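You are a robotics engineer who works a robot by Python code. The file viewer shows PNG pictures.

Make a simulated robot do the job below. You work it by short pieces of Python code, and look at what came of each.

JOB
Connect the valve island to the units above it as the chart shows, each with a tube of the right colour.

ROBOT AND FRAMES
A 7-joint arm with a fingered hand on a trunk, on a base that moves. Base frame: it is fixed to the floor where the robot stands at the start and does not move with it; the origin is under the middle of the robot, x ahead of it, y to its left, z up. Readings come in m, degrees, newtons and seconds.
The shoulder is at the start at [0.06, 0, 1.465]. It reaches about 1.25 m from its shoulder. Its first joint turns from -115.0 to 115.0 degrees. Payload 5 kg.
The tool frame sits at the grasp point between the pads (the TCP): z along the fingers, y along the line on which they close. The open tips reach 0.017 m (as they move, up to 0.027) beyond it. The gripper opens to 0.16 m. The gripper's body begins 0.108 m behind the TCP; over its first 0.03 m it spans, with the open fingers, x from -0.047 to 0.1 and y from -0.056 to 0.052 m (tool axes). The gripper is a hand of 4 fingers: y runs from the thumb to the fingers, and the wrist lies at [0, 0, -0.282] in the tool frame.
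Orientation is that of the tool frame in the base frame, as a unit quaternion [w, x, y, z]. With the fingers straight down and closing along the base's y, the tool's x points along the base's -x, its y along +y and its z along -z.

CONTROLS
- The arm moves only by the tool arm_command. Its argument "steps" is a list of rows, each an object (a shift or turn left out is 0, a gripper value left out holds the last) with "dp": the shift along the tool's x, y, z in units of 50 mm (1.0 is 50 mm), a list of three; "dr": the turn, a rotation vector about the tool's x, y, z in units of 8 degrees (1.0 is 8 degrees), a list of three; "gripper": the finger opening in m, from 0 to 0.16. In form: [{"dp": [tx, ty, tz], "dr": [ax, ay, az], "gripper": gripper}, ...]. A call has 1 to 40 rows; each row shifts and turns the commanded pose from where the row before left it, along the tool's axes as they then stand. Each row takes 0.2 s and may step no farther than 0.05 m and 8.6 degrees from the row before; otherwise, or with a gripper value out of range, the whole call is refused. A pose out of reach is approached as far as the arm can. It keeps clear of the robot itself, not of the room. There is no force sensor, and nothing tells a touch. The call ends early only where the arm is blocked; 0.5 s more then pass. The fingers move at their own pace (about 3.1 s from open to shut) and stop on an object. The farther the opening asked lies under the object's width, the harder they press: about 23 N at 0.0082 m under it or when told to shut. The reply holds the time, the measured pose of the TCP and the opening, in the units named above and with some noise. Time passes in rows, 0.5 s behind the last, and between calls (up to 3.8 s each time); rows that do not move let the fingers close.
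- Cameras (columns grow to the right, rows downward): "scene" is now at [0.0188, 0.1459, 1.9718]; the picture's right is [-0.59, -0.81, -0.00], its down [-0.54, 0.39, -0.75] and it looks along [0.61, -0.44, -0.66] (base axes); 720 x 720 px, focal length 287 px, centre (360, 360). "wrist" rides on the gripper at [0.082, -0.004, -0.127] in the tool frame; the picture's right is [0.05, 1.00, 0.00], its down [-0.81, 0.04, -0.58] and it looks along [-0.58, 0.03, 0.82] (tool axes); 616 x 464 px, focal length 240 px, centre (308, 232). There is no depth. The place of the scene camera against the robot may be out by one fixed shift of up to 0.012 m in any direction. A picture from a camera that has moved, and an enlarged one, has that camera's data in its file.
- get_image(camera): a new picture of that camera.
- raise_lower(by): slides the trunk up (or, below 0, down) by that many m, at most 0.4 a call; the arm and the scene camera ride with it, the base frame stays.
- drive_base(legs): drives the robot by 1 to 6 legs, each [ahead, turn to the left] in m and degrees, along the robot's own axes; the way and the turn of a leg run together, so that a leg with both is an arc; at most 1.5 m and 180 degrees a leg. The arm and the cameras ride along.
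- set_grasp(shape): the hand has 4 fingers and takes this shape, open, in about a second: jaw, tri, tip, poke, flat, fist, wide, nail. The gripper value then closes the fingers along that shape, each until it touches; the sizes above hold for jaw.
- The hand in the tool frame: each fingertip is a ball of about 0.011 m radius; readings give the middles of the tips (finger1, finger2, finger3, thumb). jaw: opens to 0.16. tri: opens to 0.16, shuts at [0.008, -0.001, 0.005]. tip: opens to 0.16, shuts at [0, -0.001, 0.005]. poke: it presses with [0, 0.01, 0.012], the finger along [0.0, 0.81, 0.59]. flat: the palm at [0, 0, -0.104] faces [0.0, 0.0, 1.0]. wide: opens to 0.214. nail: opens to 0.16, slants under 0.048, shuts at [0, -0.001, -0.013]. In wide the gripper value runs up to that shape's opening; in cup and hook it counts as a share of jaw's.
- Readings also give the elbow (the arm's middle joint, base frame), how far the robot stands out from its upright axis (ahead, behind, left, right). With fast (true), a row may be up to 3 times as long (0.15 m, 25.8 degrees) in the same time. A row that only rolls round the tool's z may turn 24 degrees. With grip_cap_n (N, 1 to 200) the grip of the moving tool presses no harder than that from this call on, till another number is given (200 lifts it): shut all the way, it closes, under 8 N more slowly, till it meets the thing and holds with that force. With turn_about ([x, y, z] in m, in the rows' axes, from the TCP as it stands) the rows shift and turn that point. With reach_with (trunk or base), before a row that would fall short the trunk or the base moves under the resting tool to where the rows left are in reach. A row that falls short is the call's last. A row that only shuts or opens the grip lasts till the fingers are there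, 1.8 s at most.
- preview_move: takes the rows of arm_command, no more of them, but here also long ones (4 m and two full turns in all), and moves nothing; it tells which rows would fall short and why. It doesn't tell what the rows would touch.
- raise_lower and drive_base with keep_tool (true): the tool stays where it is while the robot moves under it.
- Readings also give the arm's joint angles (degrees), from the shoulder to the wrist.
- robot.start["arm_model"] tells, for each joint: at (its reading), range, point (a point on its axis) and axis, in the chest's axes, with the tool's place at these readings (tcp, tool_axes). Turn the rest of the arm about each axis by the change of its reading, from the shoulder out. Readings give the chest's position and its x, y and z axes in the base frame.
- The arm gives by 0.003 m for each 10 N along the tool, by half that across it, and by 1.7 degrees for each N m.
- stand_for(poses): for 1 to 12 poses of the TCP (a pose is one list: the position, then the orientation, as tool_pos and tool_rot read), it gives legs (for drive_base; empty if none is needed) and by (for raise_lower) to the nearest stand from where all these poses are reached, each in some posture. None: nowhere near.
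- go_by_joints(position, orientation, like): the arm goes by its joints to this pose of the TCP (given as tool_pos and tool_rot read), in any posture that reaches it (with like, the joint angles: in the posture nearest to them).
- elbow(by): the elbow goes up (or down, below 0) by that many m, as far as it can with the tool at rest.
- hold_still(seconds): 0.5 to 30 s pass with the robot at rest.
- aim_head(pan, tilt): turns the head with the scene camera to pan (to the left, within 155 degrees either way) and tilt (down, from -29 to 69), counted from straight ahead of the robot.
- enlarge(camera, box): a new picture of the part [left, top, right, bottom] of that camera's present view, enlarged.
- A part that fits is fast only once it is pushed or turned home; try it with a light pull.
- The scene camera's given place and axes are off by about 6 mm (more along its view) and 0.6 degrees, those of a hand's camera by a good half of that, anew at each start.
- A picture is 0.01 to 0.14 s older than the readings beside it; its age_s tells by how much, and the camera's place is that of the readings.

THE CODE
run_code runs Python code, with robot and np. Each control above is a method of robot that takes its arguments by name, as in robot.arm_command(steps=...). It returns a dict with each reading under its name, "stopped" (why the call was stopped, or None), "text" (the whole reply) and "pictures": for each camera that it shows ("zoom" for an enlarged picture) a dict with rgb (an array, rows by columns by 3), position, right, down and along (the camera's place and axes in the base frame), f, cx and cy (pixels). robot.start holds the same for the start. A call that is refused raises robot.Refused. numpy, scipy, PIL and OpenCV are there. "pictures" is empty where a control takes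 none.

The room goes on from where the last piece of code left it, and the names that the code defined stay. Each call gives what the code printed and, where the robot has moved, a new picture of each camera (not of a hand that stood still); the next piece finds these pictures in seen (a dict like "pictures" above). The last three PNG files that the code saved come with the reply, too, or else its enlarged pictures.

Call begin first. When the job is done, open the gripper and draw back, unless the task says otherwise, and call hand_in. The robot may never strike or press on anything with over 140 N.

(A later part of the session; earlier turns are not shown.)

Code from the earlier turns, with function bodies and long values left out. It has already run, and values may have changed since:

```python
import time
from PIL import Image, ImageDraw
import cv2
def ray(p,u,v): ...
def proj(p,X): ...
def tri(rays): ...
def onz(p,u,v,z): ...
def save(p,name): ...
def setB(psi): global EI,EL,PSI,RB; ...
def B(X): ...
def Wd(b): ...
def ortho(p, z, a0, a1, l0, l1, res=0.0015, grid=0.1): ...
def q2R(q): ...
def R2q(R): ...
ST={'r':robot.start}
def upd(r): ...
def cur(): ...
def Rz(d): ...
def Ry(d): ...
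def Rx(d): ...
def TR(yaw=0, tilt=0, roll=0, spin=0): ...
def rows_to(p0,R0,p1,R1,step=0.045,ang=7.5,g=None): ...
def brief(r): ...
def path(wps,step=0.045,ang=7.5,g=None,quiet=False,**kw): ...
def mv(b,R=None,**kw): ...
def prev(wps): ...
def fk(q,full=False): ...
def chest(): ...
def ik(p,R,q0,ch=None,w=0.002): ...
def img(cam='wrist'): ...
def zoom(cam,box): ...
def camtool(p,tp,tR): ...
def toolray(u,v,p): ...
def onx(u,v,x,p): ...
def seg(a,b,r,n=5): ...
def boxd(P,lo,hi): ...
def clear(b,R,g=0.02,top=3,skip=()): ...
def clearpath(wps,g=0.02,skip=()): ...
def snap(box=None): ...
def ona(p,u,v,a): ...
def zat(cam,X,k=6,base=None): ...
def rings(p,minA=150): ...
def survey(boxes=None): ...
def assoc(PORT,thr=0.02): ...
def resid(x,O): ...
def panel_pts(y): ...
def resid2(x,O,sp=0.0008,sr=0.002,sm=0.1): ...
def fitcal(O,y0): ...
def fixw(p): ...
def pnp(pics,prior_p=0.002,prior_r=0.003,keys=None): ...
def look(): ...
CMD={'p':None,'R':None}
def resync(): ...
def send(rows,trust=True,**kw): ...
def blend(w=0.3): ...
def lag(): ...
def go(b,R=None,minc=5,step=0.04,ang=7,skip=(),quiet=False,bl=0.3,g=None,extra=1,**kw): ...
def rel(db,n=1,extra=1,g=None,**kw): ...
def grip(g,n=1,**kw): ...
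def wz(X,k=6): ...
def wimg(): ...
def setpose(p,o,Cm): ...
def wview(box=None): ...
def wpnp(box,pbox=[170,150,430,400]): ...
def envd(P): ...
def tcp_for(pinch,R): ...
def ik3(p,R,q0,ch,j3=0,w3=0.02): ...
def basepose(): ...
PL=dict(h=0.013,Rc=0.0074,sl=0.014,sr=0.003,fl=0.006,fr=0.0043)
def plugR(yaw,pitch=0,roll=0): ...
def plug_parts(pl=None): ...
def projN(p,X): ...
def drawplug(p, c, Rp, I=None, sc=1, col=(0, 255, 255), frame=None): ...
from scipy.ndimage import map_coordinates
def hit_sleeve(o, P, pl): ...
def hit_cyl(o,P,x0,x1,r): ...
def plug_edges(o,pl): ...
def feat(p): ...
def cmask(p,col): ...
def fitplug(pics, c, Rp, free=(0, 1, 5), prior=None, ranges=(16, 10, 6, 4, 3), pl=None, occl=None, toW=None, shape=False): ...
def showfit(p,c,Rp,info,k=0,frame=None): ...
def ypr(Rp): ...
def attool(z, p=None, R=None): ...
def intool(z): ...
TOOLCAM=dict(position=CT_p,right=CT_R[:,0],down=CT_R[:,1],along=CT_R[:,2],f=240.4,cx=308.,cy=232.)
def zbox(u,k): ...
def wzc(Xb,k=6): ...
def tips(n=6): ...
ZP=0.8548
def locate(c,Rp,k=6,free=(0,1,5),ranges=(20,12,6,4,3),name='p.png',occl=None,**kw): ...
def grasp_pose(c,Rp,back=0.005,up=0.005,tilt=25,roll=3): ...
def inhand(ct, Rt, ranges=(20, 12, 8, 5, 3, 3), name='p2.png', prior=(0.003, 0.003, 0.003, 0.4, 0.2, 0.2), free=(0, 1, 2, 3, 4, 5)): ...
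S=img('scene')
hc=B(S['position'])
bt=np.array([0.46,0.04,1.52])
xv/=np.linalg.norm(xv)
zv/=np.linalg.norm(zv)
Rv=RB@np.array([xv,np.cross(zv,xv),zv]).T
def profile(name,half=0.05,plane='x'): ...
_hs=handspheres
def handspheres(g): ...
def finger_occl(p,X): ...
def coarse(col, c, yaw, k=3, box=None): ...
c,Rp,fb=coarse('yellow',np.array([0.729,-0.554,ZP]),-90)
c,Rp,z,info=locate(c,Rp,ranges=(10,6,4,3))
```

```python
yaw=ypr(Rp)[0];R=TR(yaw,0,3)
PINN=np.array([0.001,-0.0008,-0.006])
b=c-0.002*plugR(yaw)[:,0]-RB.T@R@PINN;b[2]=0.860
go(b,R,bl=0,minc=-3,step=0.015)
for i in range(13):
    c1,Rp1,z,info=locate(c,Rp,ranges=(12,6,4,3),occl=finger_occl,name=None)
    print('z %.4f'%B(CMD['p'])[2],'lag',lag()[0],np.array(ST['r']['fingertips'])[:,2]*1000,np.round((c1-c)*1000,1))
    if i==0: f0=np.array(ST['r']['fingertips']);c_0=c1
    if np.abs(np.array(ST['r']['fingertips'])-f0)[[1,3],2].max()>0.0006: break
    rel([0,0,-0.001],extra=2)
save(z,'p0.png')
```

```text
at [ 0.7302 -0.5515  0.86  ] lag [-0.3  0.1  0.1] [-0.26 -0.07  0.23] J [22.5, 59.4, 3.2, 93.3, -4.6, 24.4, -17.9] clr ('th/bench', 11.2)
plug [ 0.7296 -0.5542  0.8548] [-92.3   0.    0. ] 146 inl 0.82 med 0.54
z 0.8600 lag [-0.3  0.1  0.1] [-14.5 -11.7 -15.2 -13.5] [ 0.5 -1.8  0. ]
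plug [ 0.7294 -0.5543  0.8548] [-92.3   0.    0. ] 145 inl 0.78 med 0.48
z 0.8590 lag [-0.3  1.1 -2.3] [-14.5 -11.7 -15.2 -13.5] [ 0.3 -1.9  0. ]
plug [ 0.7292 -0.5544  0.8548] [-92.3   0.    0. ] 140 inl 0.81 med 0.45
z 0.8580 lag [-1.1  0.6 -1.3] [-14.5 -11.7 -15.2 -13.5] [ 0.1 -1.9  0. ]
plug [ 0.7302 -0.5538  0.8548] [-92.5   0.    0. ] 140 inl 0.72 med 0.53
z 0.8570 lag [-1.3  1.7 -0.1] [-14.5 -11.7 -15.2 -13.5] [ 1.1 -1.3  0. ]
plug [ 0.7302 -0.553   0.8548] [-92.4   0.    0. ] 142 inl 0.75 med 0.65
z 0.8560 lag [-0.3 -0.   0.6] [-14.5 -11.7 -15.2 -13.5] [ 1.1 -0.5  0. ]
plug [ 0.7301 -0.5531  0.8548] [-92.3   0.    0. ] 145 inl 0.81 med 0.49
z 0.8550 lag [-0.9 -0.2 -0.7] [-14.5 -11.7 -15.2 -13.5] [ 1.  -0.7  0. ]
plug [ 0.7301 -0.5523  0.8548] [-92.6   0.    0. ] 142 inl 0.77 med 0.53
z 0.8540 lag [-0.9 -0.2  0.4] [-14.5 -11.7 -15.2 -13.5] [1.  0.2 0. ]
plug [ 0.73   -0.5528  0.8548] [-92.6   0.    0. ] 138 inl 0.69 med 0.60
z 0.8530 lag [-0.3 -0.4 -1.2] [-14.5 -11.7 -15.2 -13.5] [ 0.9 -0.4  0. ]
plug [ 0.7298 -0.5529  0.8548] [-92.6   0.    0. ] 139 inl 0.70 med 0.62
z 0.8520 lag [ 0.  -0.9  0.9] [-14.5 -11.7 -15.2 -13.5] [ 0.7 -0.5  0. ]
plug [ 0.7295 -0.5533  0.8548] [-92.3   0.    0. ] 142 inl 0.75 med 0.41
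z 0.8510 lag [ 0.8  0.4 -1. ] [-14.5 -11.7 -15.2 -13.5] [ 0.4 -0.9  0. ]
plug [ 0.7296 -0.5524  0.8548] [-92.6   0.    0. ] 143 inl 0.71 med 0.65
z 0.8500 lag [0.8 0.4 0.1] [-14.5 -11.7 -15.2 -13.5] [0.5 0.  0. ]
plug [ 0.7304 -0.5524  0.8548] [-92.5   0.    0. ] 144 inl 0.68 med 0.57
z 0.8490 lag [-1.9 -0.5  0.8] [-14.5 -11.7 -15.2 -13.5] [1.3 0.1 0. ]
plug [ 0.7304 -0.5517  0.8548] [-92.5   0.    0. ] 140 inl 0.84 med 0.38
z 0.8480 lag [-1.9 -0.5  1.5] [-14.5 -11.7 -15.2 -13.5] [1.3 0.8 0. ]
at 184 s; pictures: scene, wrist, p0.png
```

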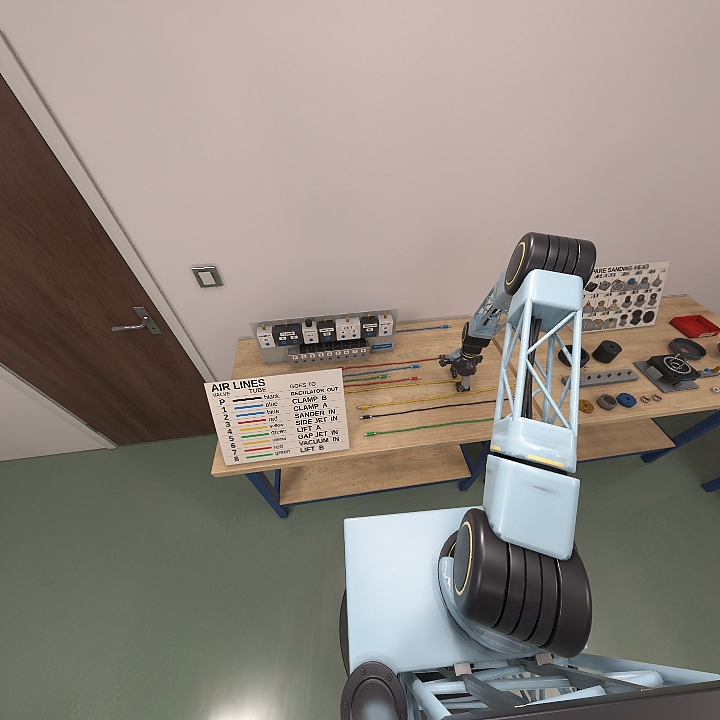

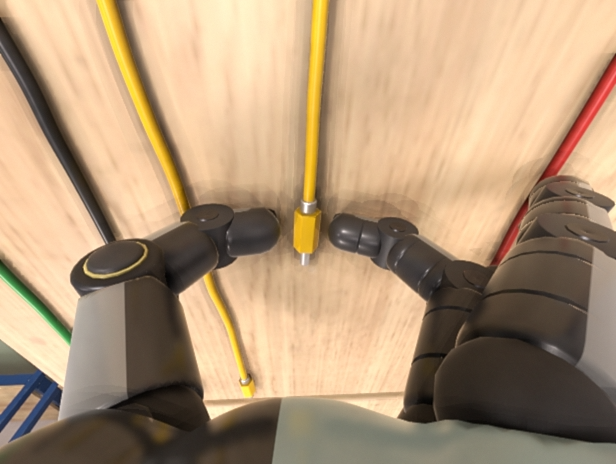

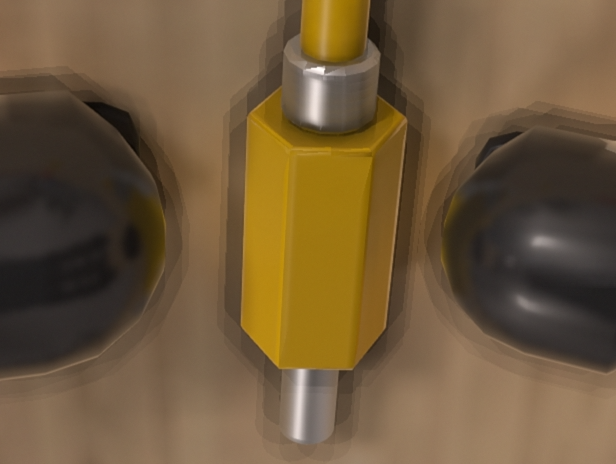

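```python
def hz(k=6,pt=(0,0,-0.004)): return attool(zoom('wrist',zbox(proj(TOOLCAM,pt),k)))
rel([0,0,-0.001],extra=2);print(lag(),ST['r']['fingertips'])
r=grip(0.0,2,grip_cap_n=5);print(r['opening'],r['fingertips'],lag())
save(hz(),'p0.png')
rel([0,0,0.008],n=2,extra=2);print(ST['r']['opening'],ST['r']['fingertips'])
save(hz(),'p1.png')
rel([0,0,0.024],n=3,extra=2);print(ST['r']['opening'],ST['r']['fingertips'])
save(hz(),'p2.png')
```

```text
(array([-0.3, -1.8,  3.2]), array([-0.37,  0.16,  0.13])) [[0.0298, 0.1251, -0.0145], [-0.0008, 0.0242, -0.0117], [-0.0303, 0.1249, -0.0152], [0.0, -0.0262, -0.0133]]
0.0086 [[0.0293, 0.1127, -0.0039], [-0.0002, 0.0119, -0.0121], [-0.0299, 0.1101, -0.0037], [0.0001, -0.0198, -0.0148]] (array([-0.1, -2.2,  2.6]), array([-0.33, -0.16,  0.23]))
0.0053 [[0.0299, 0.1042, 0.0004], [-0.0007, 0.011, -0.012], [-0.0292, 0.1025, 0.0016], [-0.0003, -0.0178, -0.014]]
0.0043 [[0.0292, 0.1007, 0.0023], [0.0, 0.0095, -0.0112], [-0.0295, 0.1, 0.0022], [-0.0003, -0.0178, -0.014]]
at 190 s; pictures: scene, wrist, p0.png, p1.png, p2.png
```

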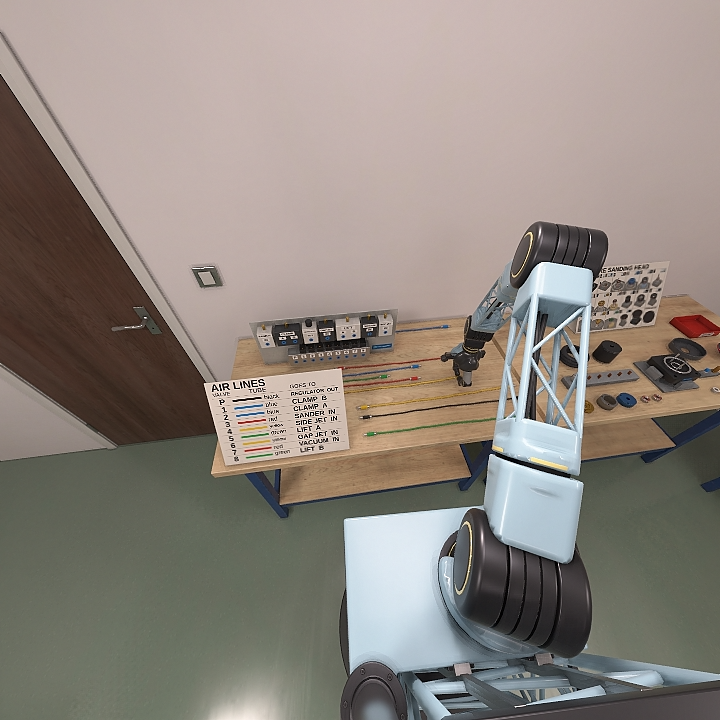

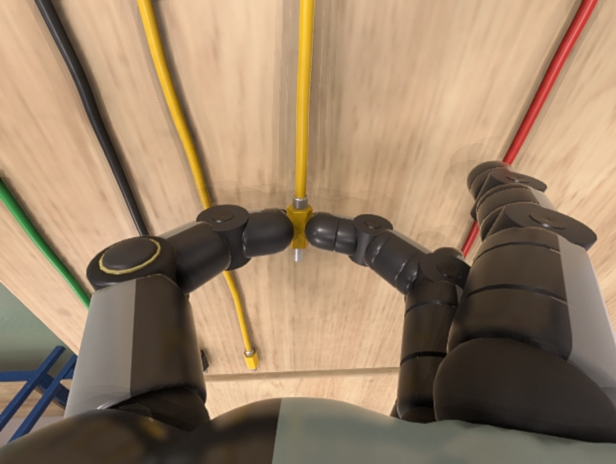

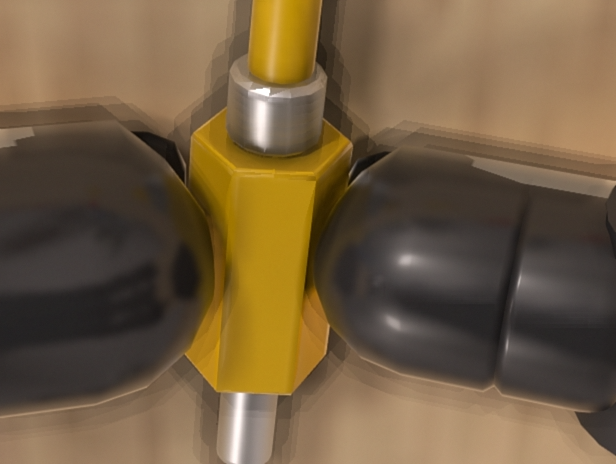

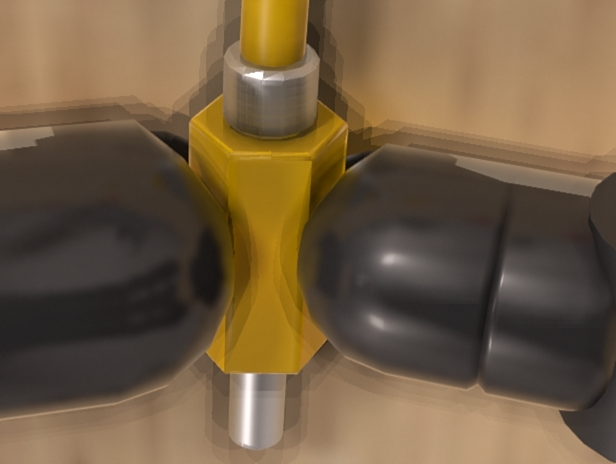

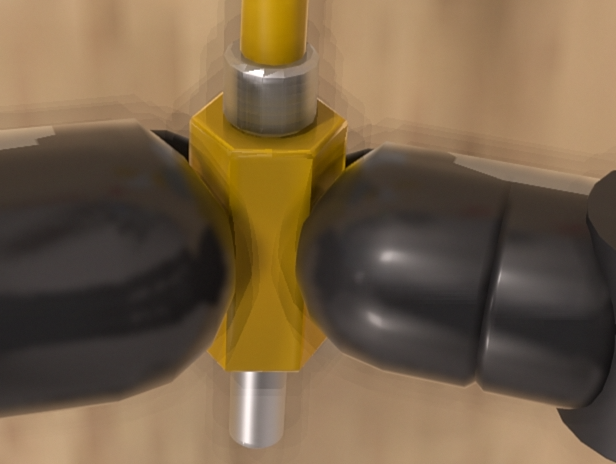

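```python
def inhand(ct,Rt,ranges=(20,12,8,5,3,3),name='p2.png',prior=(0.003,0.003,0.003,0.4,0.2,0.2),free=(0,1,2,3,4,5),k=6):
    cw=B(CMD['p']+CMD['R']@ct);Rw=RB.T@CMD['R']@Rt
    z=attool(wzc(cw,k));cw,Rw,info=fitplug([z],cw,Rw,free=free,ranges=ranges,occl=finger_occl,prior=prior)
    if name: showfit(z,cw,Rw,info).save(name)
    ct=CMD['R'].T@(Wd(cw)-CMD['p']);Rt=CMD['R'].T@RB@Rw
    print('in hand',np.round(ct*1000,1),'rel ypr',ypr(np.diag([-1.,1,-1])@Rt),'world',cw,ypr(Rw),info['n'],'inl %.2f med %.2f'%(info['inl'],info['med']))
    return ct,Rt,z,info
ct=np.array([-0.001,-0.004,-0.003]);Rt=np.diag([-1.,1,-1])
ct,Rt,z,info=inhand(ct,Rt,name='p0.png')
r=upd(robot.hold_still(seconds=6));print(r['opening'],r['fingertips'])
ct,Rt,z,info=inhand(ct,Rt,name=None,ranges=(10,6,4,3))
r=grip(0.001,3,grip_cap_n=5);print(r['opening'],r['fingertips'])
ct,Rt,z,info=inhand(ct,Rt,name='p1.png',ranges=(10,6,4,3))
```

```text
in hand [-2.3 -4.3 -0.8] rel ypr [-0.3  2.7 -4.9] world [ 0.7259 -0.5536  0.8786] [-92.6   2.7  -1.9] 99 inl 0.90 med 0.37
0.0043 [[0.0292, 0.1007, 0.0023], [0.0, 0.0095, -0.0112], [-0.0295, 0.1, 0.0022], [-0.0003, -0.0178, -0.014]]
in hand [-2.2 -4.3 -0.9] rel ypr [-0.4  2.7 -5.1] world [ 0.7259 -0.5535  0.8787] [-92.6   2.6  -2.1] 101 inl 0.86 med 0.30
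0.0042 [[0.0292, 0.1007, 0.0023], [-0.0006, 0.0116, -0.0112], [-0.0295, 0.1, 0.0022], [-0.0003, -0.0178, -0.014]]
in hand [-2.3 -4.1 -0.8] rel ypr [-0.3  2.8 -5.3] world [ 0.7261 -0.5536  0.8786] [-92.5   2.7  -2.3] 107 inl 0.90 med 0.39
at 196 s; pictures: scene, wrist, p0.png, p1.png
```

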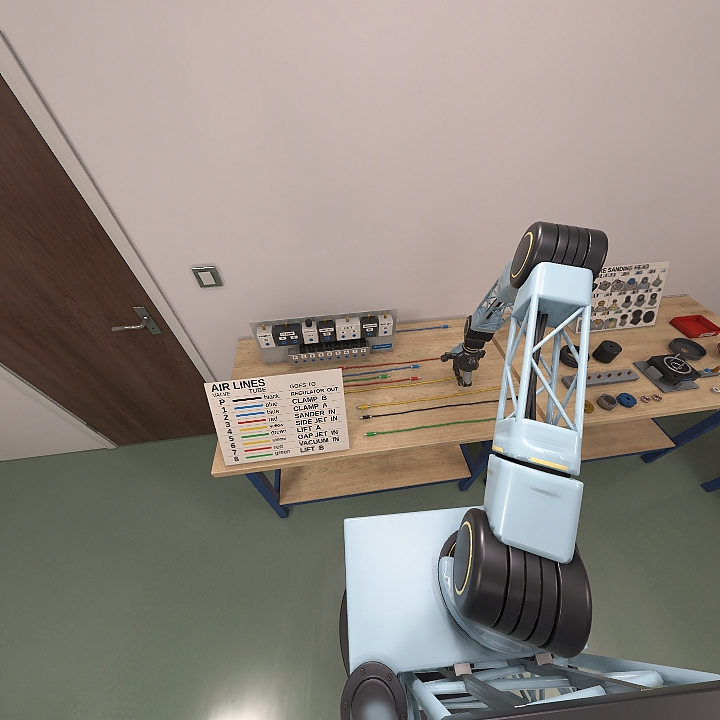

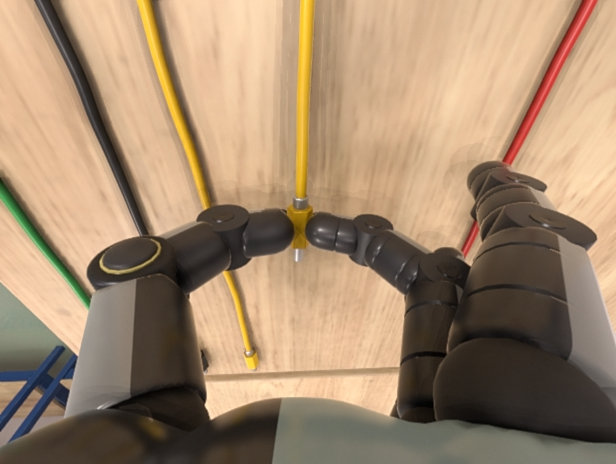

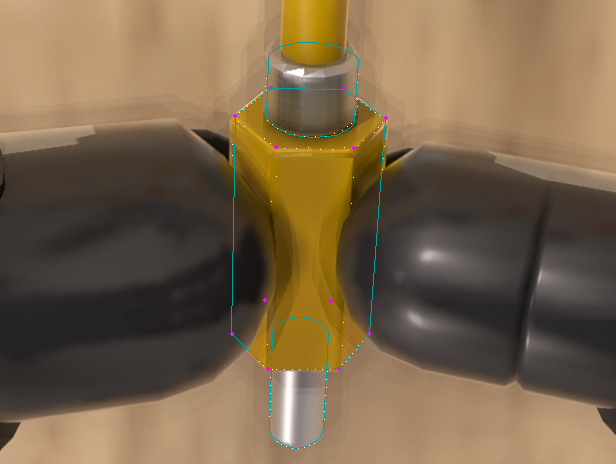

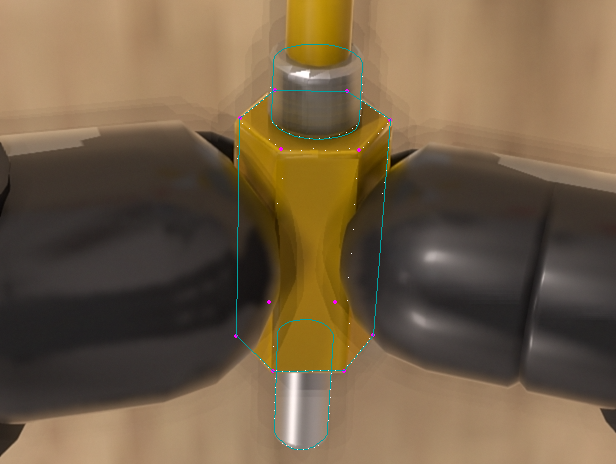

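```python
for i,(g,cap) in enumerate(((0.0,10),(0.0,16),(0.0,24))):
    r=grip(g,2,grip_cap_n=cap);r=upd(robot.hold_still(seconds=2));print(cap,r['opening'],r['fingertips'])
    ct,Rt,z,info=inhand(ct,Rt,name='p%d.png'%i,ranges=(16,10,6,4,3))
```

```text
10 0.0031 [[0.0304, 0.0955, 0.0039], [0.0006, 0.0107, -0.0109], [-0.0298, 0.0947, 0.0041], [-0.0003, -0.0178, -0.014]]
in hand [-2.2 -3.9 -0.8] rel ypr [-0.3  2.7 -5.6] world [ 0.7263 -0.5535  0.8786] [-92.6   2.7  -2.6] 101 inl 0.89 med 0.36
16 0.0017 [[0.0306, 0.0944, 0.0046], [-0.0001, 0.0111, -0.0109], [-0.03, 0.0939, 0.0039], [-0.0001, -0.0172, -0.0141]]
in hand [-2.2 -3.5 -0.6] rel ypr [-0.4  2.8 -5.8] world [ 0.7266 -0.5536  0.8784] [-92.6   2.8  -2.8] 100 inl 0.89 med 0.36
24 0.0004 [[0.0306, 0.0944, 0.0046], [-0.0001, 0.0104, -0.0104], [-0.03, 0.0939, 0.0039], [-0.0001, -0.0172, -0.0141]]
in hand [-2.3 -3.6 -0.4] rel ypr [-0.3  2.7 -5.4] world [ 0.7265 -0.5536  0.8783] [-92.5   2.7  -2.4] 100 inl 0.89 med 0.33
at 204 s; pictures: scene, wrist, p0.png, p1.png, p2.png
```

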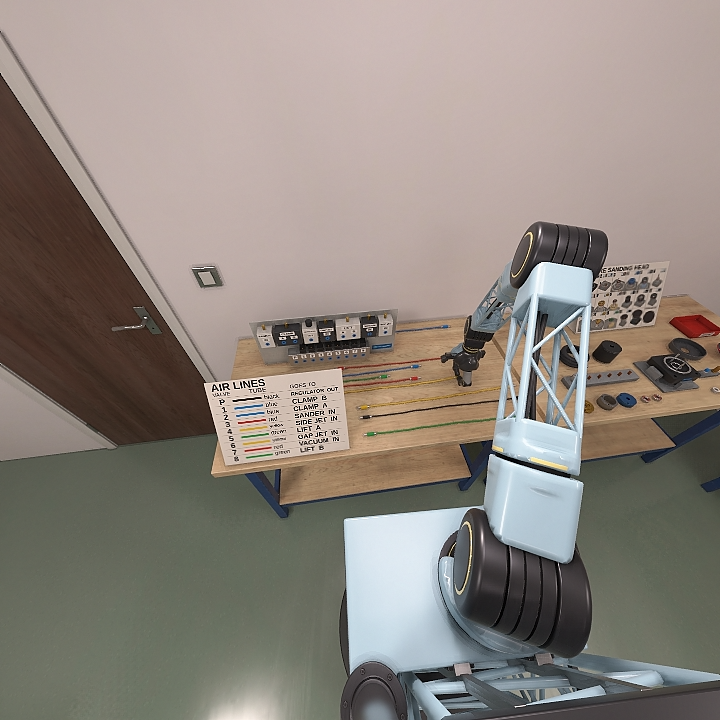

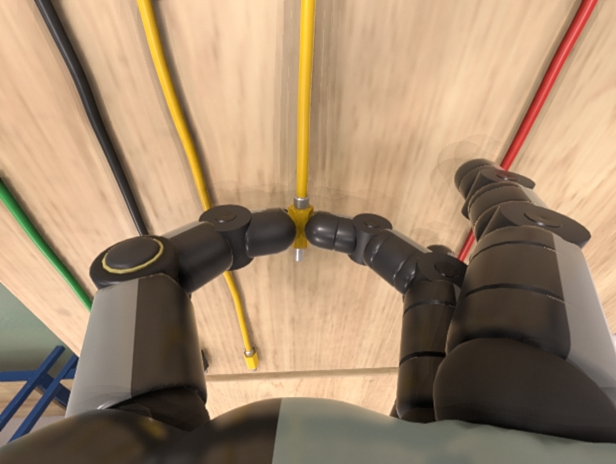

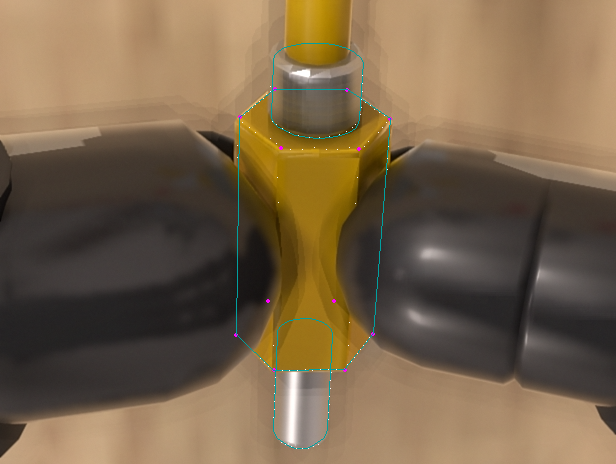

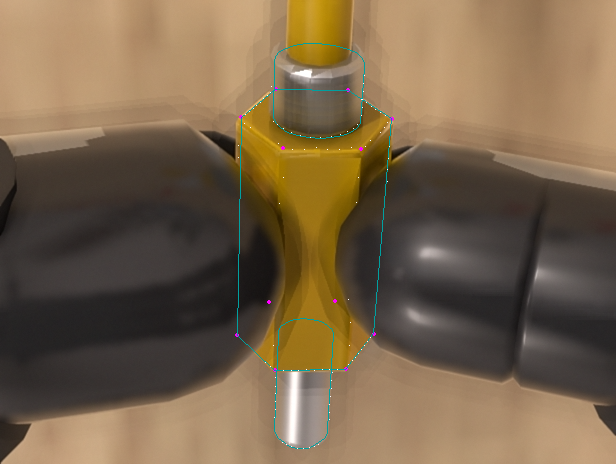

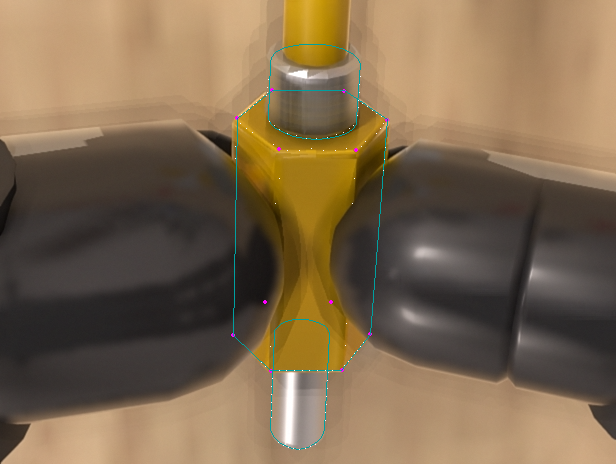

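```python
for i,(g,cap) in enumerate(((0.0035,24),(0.0003,24),(0.0036,24))):
    r=grip(g,2,grip_cap_n=cap);print(g,r['opening'],r['fingertips']);r=upd(robot.hold_still(seconds=4));print('   ',r['opening'],r['fingertips'])
    ct,Rt,z,info=inhand(ct,Rt,name='p%d.png'%i,ranges=(16,10,6,4,3))
```

```text
0.0035 0.0029 [[0.0306, 0.0944, 0.0046], [-0.0004, 0.0121, -0.0101], [-0.03, 0.0939, 0.0039], [-0.0001, -0.0185, -0.0134]]
    0.0045 [[0.0306, 0.0944, 0.0046], [-0.0004, 0.0121, -0.0101], [-0.03, 0.0939, 0.0039], [-0.0004, -0.0182, -0.0143]]
in hand [-0.5 -4.1 -1.1] rel ypr [-2.7  4.2 -6.6] world [ 0.7261 -0.5518  0.8789] [-95.1   4.1  -3.6] 97 inl 0.82 med 0.32
0.0003 0.0019 [[0.0294, 0.1015, 0.002], [-0.0005, 0.0107, -0.0104], [-0.0304, 0.1006, 0.0026], [-0.0002, -0.0174, -0.0131]]
    0.0005 [[0.03, 0.0941, 0.0045], [0.0002, 0.0119, -0.01], [-0.0298, 0.0948, 0.0041], [-0.0004, -0.0174, -0.0135]]
in hand [-3.5 -3.4  4.6] rel ypr [ -1.   13.3 -22.2] world [ 0.7269 -0.5549  0.8733] [-93.8  13.2 -19.1] 115 inl 0.89 med 0.41
0.0036 0.0042 [[0.0301, 0.1009, 0.001], [0.0006, 0.0126, -0.0097], [-0.03, 0.1006, 0.0006], [0.0004, -0.0182, -0.0135]]
    0.0042 [[0.0299, 0.1259, -0.014], [-0.001, 0.0129, -0.0116], [-0.0299, 0.1251, -0.015], [-0.0001, -0.0152, -0.0136]]
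in hand [-3. -3.  6.] rel ypr [ -1.    6.7 -32.7] world [ 0.7274 -0.5544  0.8718] [-93.5   6.7 -29.7] 55 inl 0.84 med 0.23
at 219 s; pictures: scene, wrist, p0.png, p1.png, p2.png
```

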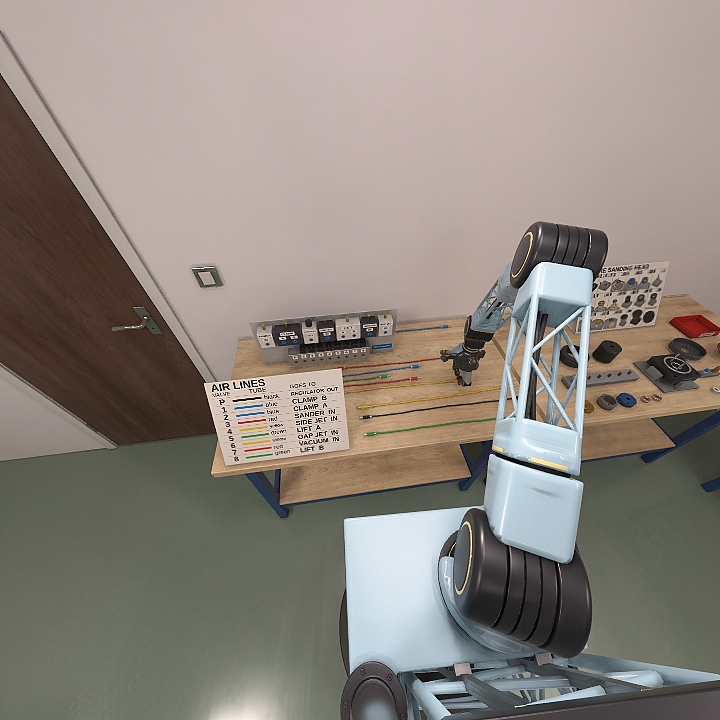

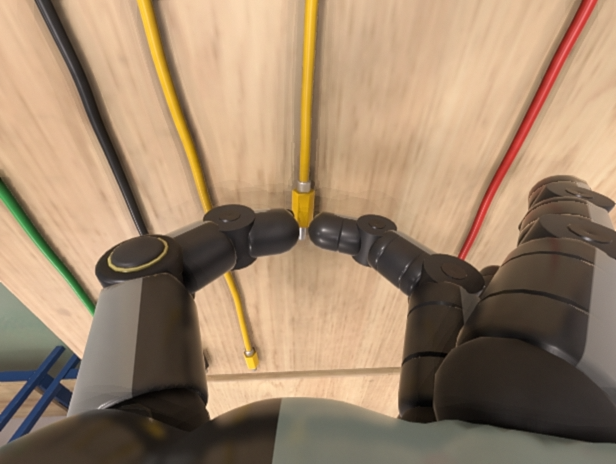

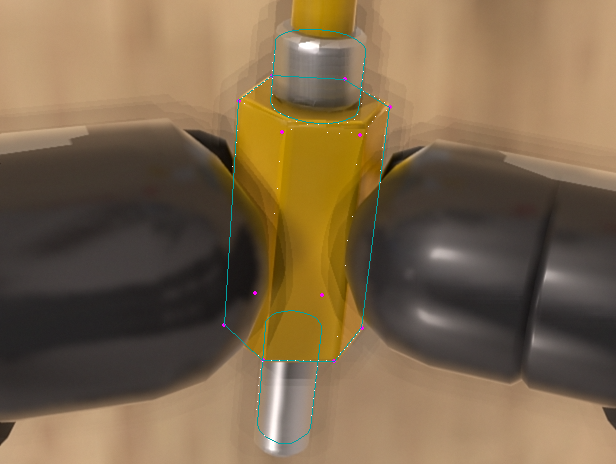

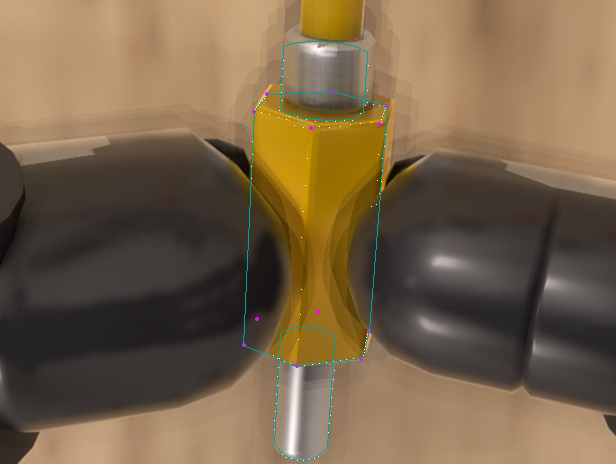

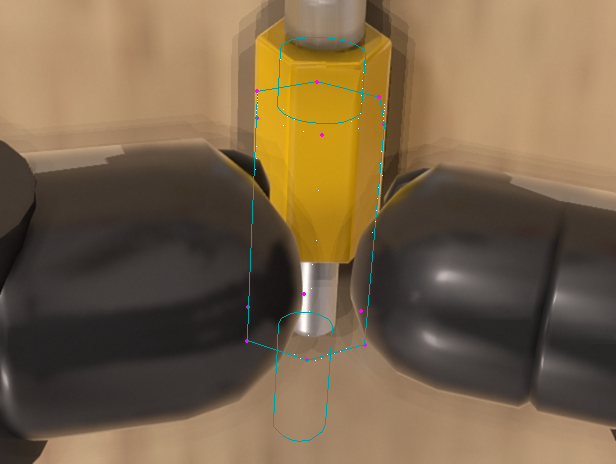

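```python
grip(0.026,2,grip_cap_n=200)
go([0.728,-0.54,0.90],TR(-92,22,3))
c,Rp,fb=coarse('yellow',np.array([0.727,-0.553,ZP]),-92);print(c,ypr(Rp),fb)
c,Rp,z,info=locate(c,Rp,ranges=(10,6,4,3),name=None,occl=finger_occl)
def nail_pose(c,Rp,back,tilt,roll,z):
    yaw=ypr(Rp)[0];R=TR(yaw,tilt,roll)
    b=c-back*plugR(yaw)[:,0]-RB.T@R@np.array([0.001,-0.002,-0.004]);b[2]=z
    return b,R
b,R=nail_pose(c,Rp,0.004,22,3,0.860);go(b,R,bl=0,minc=-5,step=0.015)
c,Rp,z,info=locate(c,Rp,ranges=(16,10,6,4,3),name=None,occl=finger_occl)
b,R=nail_pose(c,Rp,0.004,22,3,0.848);go(b,R,bl=0,minc=-8,step=0.005)
save(hz(),'p0.png')
r=grip(0.0,1,grip_cap_n=5);print(r['opening'],r['fingertips'],lag(),r['clock'])
r=grip(0.0,1);print(r['opening'],r['fingertips'],lag(),r['clock'])
ct=CMD['R'].T@(Wd(c)-CMD['p']);Rt=CMD['R'].T@RB@Rp
save(hz(),'p1.png')
rel([0,0,0.008],n=2,extra=0);print(ST['r']['opening'],ST['r']['fingertips'])
rel([0,0,0.024],n=3,extra=2);print(ST['r']['opening'],ST['r']['fingertips'])
ct=ct+[0,-0.002,0.004]
ct,Rt,z,info=inhand(ct,Rt,name='p2.png',ranges=(30,20,12,8,5,3,3))
```

```text
at [ 0.728 -0.54   0.9  ] lag [-0.8 -0.7  1.2] [-0.27 -0.49  0.29] J [-5.9, 58.1, -22.5, 100.3, -9.0, 17.8, 2.3] clr ('th/bench', 30.8)
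[ 0.7276 -0.5542  0.8548] [-93.5   0.    0. ] 0.8938104
plug [ 0.7279 -0.554   0.8548] [-91.9   0.    0. ] 139 inl 0.79 med 0.48
at [ 0.7301 -0.5525  0.86  ] lag [-1.6  1.1 -0.7] [-0.35  0.24 -0.28] J [-4.5, 62.6, -22.0, 97.3, -8.6, 16.9, 2.7] clr ('f1/bench', 6.3)
plug [ 0.7289 -0.5565  0.8548] [-91.4   0.    0. ] 124 inl 0.77 med 0.28
at [ 0.7311 -0.5549  0.848 ] lag [-2.8 -1.1  2. ] [-0.01 -0.52 -0.21] J [-3.7, 63.3, -21.4, 97.0, -8.7, 15.6, 2.2] clr ('f1/bench', -5.7)
0.0064 [[0.0297, 0.1234, -0.0147], [0.0004, 0.0108, -0.0112], [-0.0294, 0.115, -0.0076], [-0.0007, -0.0195, -0.0153]] (array([-0.4, -0.9,  3.4]), array([ 0.11, -0.73, -0.07])) 225.4
0.0064 [[0.0295, 0.1206, -0.0109], [0.0004, 0.0108, -0.0112], [-0.0301, 0.1022, 0.0007], [-0.0007, -0.0195, -0.0153]] (array([ 0.1, -0.9,  3.5]), array([ 0.29, -0.87, -0.04])) 226.1
0.0049 [[0.0305, 0.1154, -0.0078], [0.0004, 0.0108, -0.0112], [-0.03, 0.1007, 0.0019], [0.0001, -0.019, -0.0139]]
0.0039 [[0.0304, 0.1103, -0.0028], [0.0004, 0.0108, -0.0112], [-0.0299, 0.1093, -0.0028], [0.0007, -0.0178, -0.0138]]
in hand [ 12.8  -4.2 -25.3] rel ypr [ -1.1 -33.2  -2.5] world [ 0.7265 -0.5335  0.8984] [-91.7 -11.2   0.9] 96 inl 0.81 med 0.36
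at 228 s; pictures: scene, wrist, p0.png, p1.png, p2.png
```

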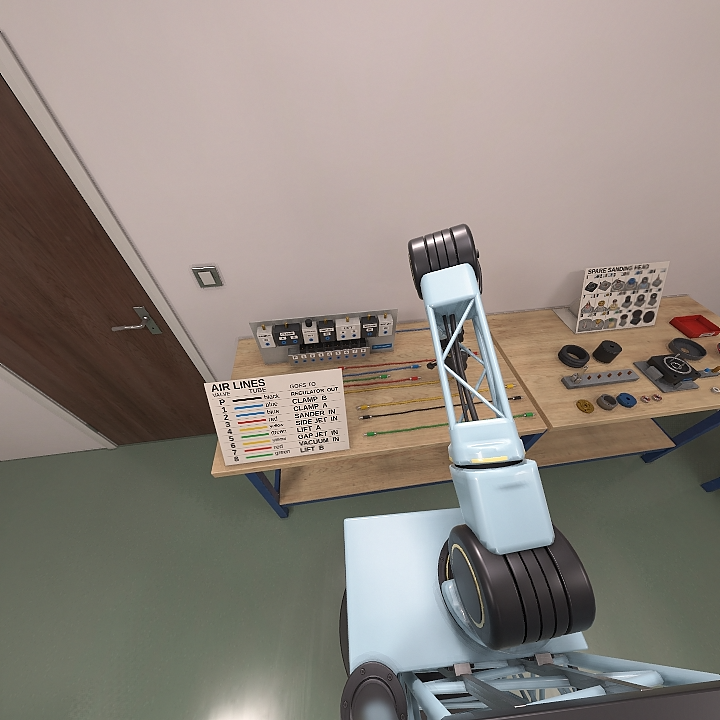

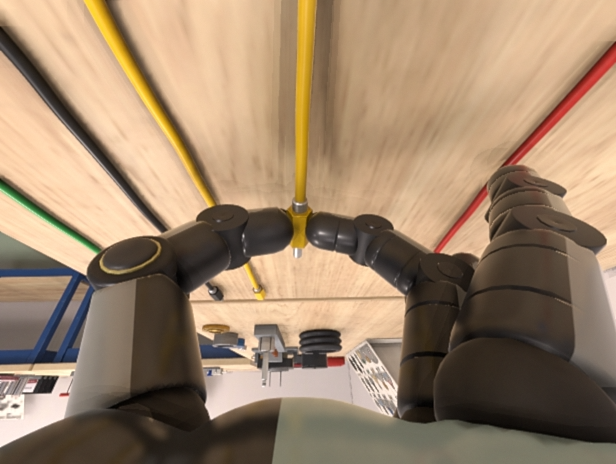

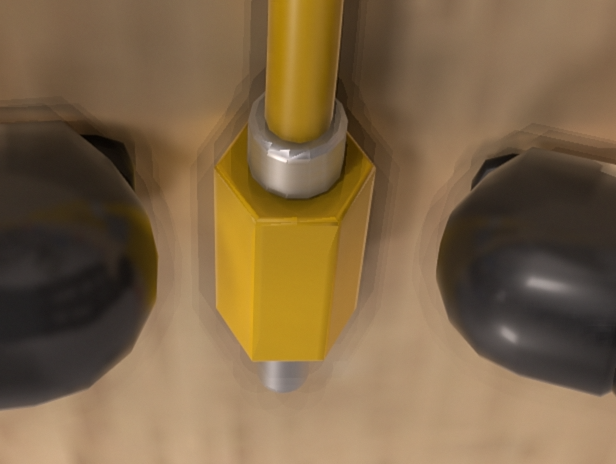

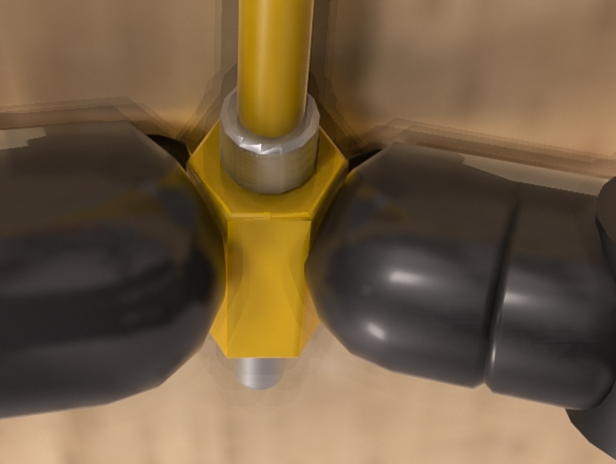

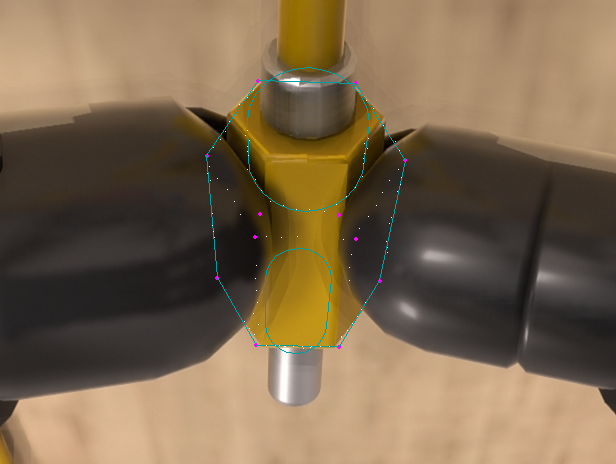

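```python
D3=np.diag([-1.,1,-1])
def edgescore(z,F,cw,Rw,occl=finger_occl):
    o=Rw.T@(B(z['position'])-cw);P,T,K=plug_edges(o,PL);X=Wd(cw+P@Rw.T)
    keep=(K!=3)
    if occl is not None: keep&=~occl(z,X)
    u=projN(z,X);t=projN(z,Wd(cw+(P+T*1e-4)@Rw.T))-u;t/=np.linalg.norm(t,axis=1)[:,None]+1e-12;n=np.stack([-t[:,1],t[:,0]],1)
    u,n=u[keep]-0.5,n[keep]
    s=lambda xy:np.stack([map_coordinates(F[...,k],[xy[:,1],xy[:,0]],order=1,mode='nearest') for k in range(3)],-1)
    g=np.linalg.norm(s(u+1.7*n)-s(u-1.7*n),axis=1)
    return np.minimum(g,0.25).sum()/0.25/(len(g)+15)
def held(ct=None,Rt=None,name='p2.png',wide=True,zprior=-0.001,quiet=False,k=6):
    z=hz(k,(-0.003,-0.003,-0.001));F=feat(z);res=[]
    def toW(ct,Rt): return B(CMD['p']+CMD['R']@ct),RB.T@CMD['R']@Rt
    starts=[]
    if ct is not None: starts.append((ct,Rt))
    if wide:
        cand=[]
        for x in np.arange(-0.009,0.0031,0.001):
            for y in np.arange(-0.006,0.0011,0.001):
                for pit in range(-25,20,5):
                    for ro in (-4,26):
                        c_=np.array([x,y,zprior]);R_=D3@plugR(0,pit,ro);cand.append((edgescore(z,F,*toW(c_,R_)),c_,R_))
        cand.sort(key=lambda t:-t[0]);starts+=[(c_,R_) for s,c_,R_ in cand[:6]]
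    for c_,R_ in starts:
        cw,Rw,info=fitplug([z],*toW(c_,R_),free=(0,1,2,3,4,5),ranges=(9,6,4,3,3),occl=finger_occl,prior=(0.0012,0.0012,0.0012,0.3,0.2,0.2))
        res.append((edgescore(z,F,cw,Rw),cw,Rw,info))
    res.sort(key=lambda t:-t[0]);sc,cw,Rw,info=res[0]
    if name: showfit(z,cw,Rw,info).save(name)
    ct=CMD['R'].T@(Wd(cw)-CMD['p']);Rt=CMD['R'].T@RB@Rw
    if not quiet: print('held',np.round(ct*1000,1),'rel',ypr(D3@Rt),'world',cw,ypr(Rw),'score %.2f inl %.2f'%(sc,info['inl']))
    return ct,Rt,z,sc
t0=time.time();ct,Rt,z,sc=held(name='p0.png');print(time.time()-t0)
grip(0,2,grip_cap_n=24);ct,Rt,z,sc=held(ct,Rt,wide=False,name=None)
rel([0,0.01,0.1],n=5);ct,Rt,z,sc=held(ct,Rt,wide=True,name='p1.png')
print(ST['r']['opening'],ST['r']['fingertips'])
save(zat('scene',Wd([0.73,-0.35,0.9]),3),'p2.png')
```

```text
held [-3.1 -4.4 -0.1] rel [-0.8 -6.6 -2.8] world [ 0.7266 -0.5577  0.881 ] [-93.   15.3   0.6] score 0.72 inl 0.82
4.300345420837402
held [-3.4 -4.5 -0. ] rel [-0.5 -4.1 -2.1] world [ 0.7265 -0.558   0.8811] [-92.9  17.8   1.2] score 0.71 inl 0.85
held [-3.1 -4.4 -0.9] rel [-0.3  1.3 -2.5] world [ 0.7266 -0.5473  0.9818] [-93.   23.2   0.9] score 0.76 inl 0.83
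0.0028 [[0.0301, 0.095, 0.0036], [-0.0006, 0.0103, -0.0109], [-0.0298, 0.0953, 0.0037], [0.0007, -0.0178, -0.0138]]
at 231 s; pictures: scene, wrist, p0.png, p1.png, p2.png
```

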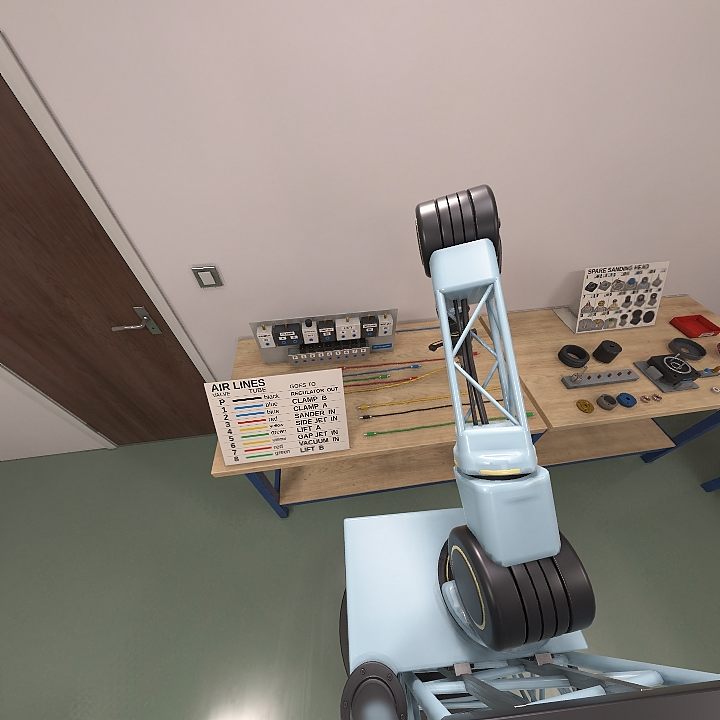

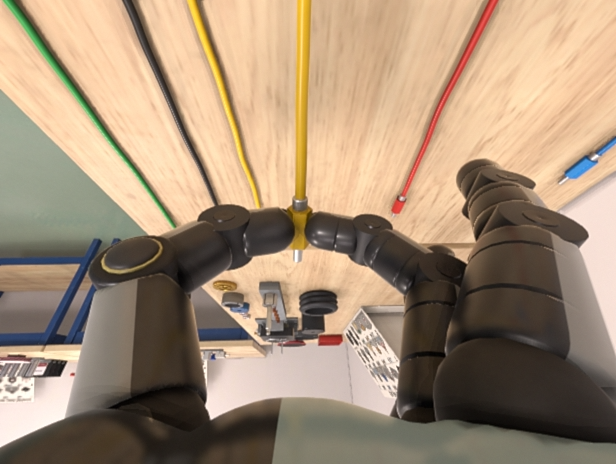

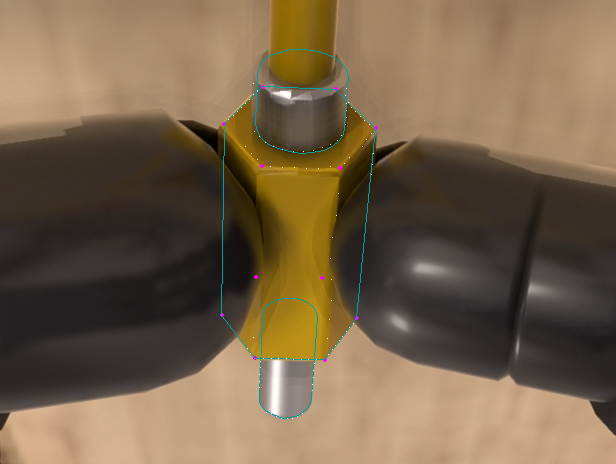

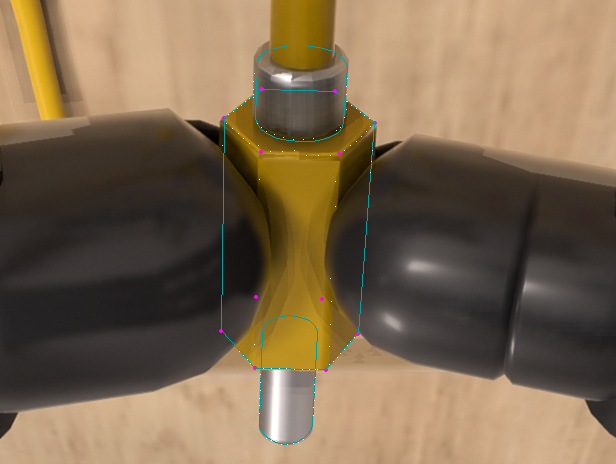

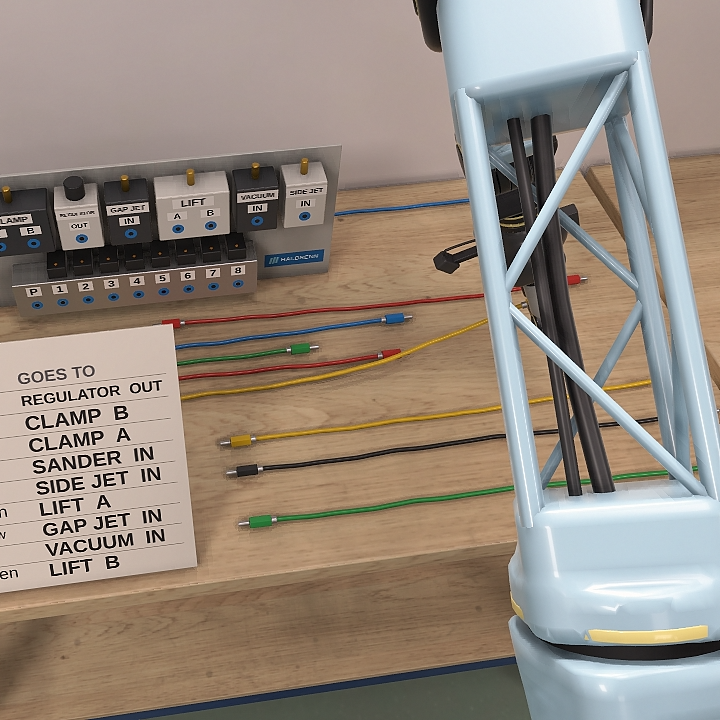

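```python
go([0.727,-0.56,0.98],TR(-90,10,3))
r=upd(robot.drive_base(legs=[[0,-87],[0.22,0],[0,90]],keep_tool=True));resync();print(r['stopped'],basepose(),B(cur()[0]),r['joint angles'])
r=upd(robot.aim_head(pan=0,tilt=50))
def smap(name='o.png',box=None,a0=0.3,a1=1.2,l0=-1.25,l1=0.45,res=0.0016,z=0.852):
    S=img('scene');u=projN(S,Wd(np.array([[a0,l0,z],[a0,l1,z],[a1,l0,z],[a1,l1,z]])))
    lo=np.clip(u.min(0),0,720);hi=np.clip(u.max(0),0,720);I=None;out=None
    n=2 if (hi-lo).max()>260 else 1
    w=(hi[0]-lo[0])/n
    for i in range(n):
        zz=zoom('scene',[lo[0]+i*w-2*(i>0),lo[1],lo[0]+(i+1)*w+2*(i<n-1),hi[1]])
        a=np.asarray(ortho(zz,z,a0,a1,l0,l1,res,grid=0));out=a if out is None else np.maximum(out,a)
    g=np.asarray(ortho(dict(S,rgb=np.zeros_like(S['rgb'])),z,a0,a1,l0,l1,res))
    out=np.where(g.max(2,keepdims=True)>60,g,out);Image.fromarray(out.astype(np.uint8)).save(name)
smap()
```

```text
at [ 0.727 -0.56   0.98 ] lag [0.6 0.6 0.1] [-0.39 -0.1   0.05] J [8.0, 48.0, -12.3, 99.6, 0.7, 26.8, -19.2] clr ('f1/bench', 127.4)
None (array([ 0.0075, -0.4897,  1.3139]), np.float64(1.0564803986557134)) [ 0.7288 -0.5384  0.9795] [-10.7, 46.0, -15.4, 105.9, 2.3, 26.3, -2.3]
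at 264 s; pictures: scene, wrist, o.png
```

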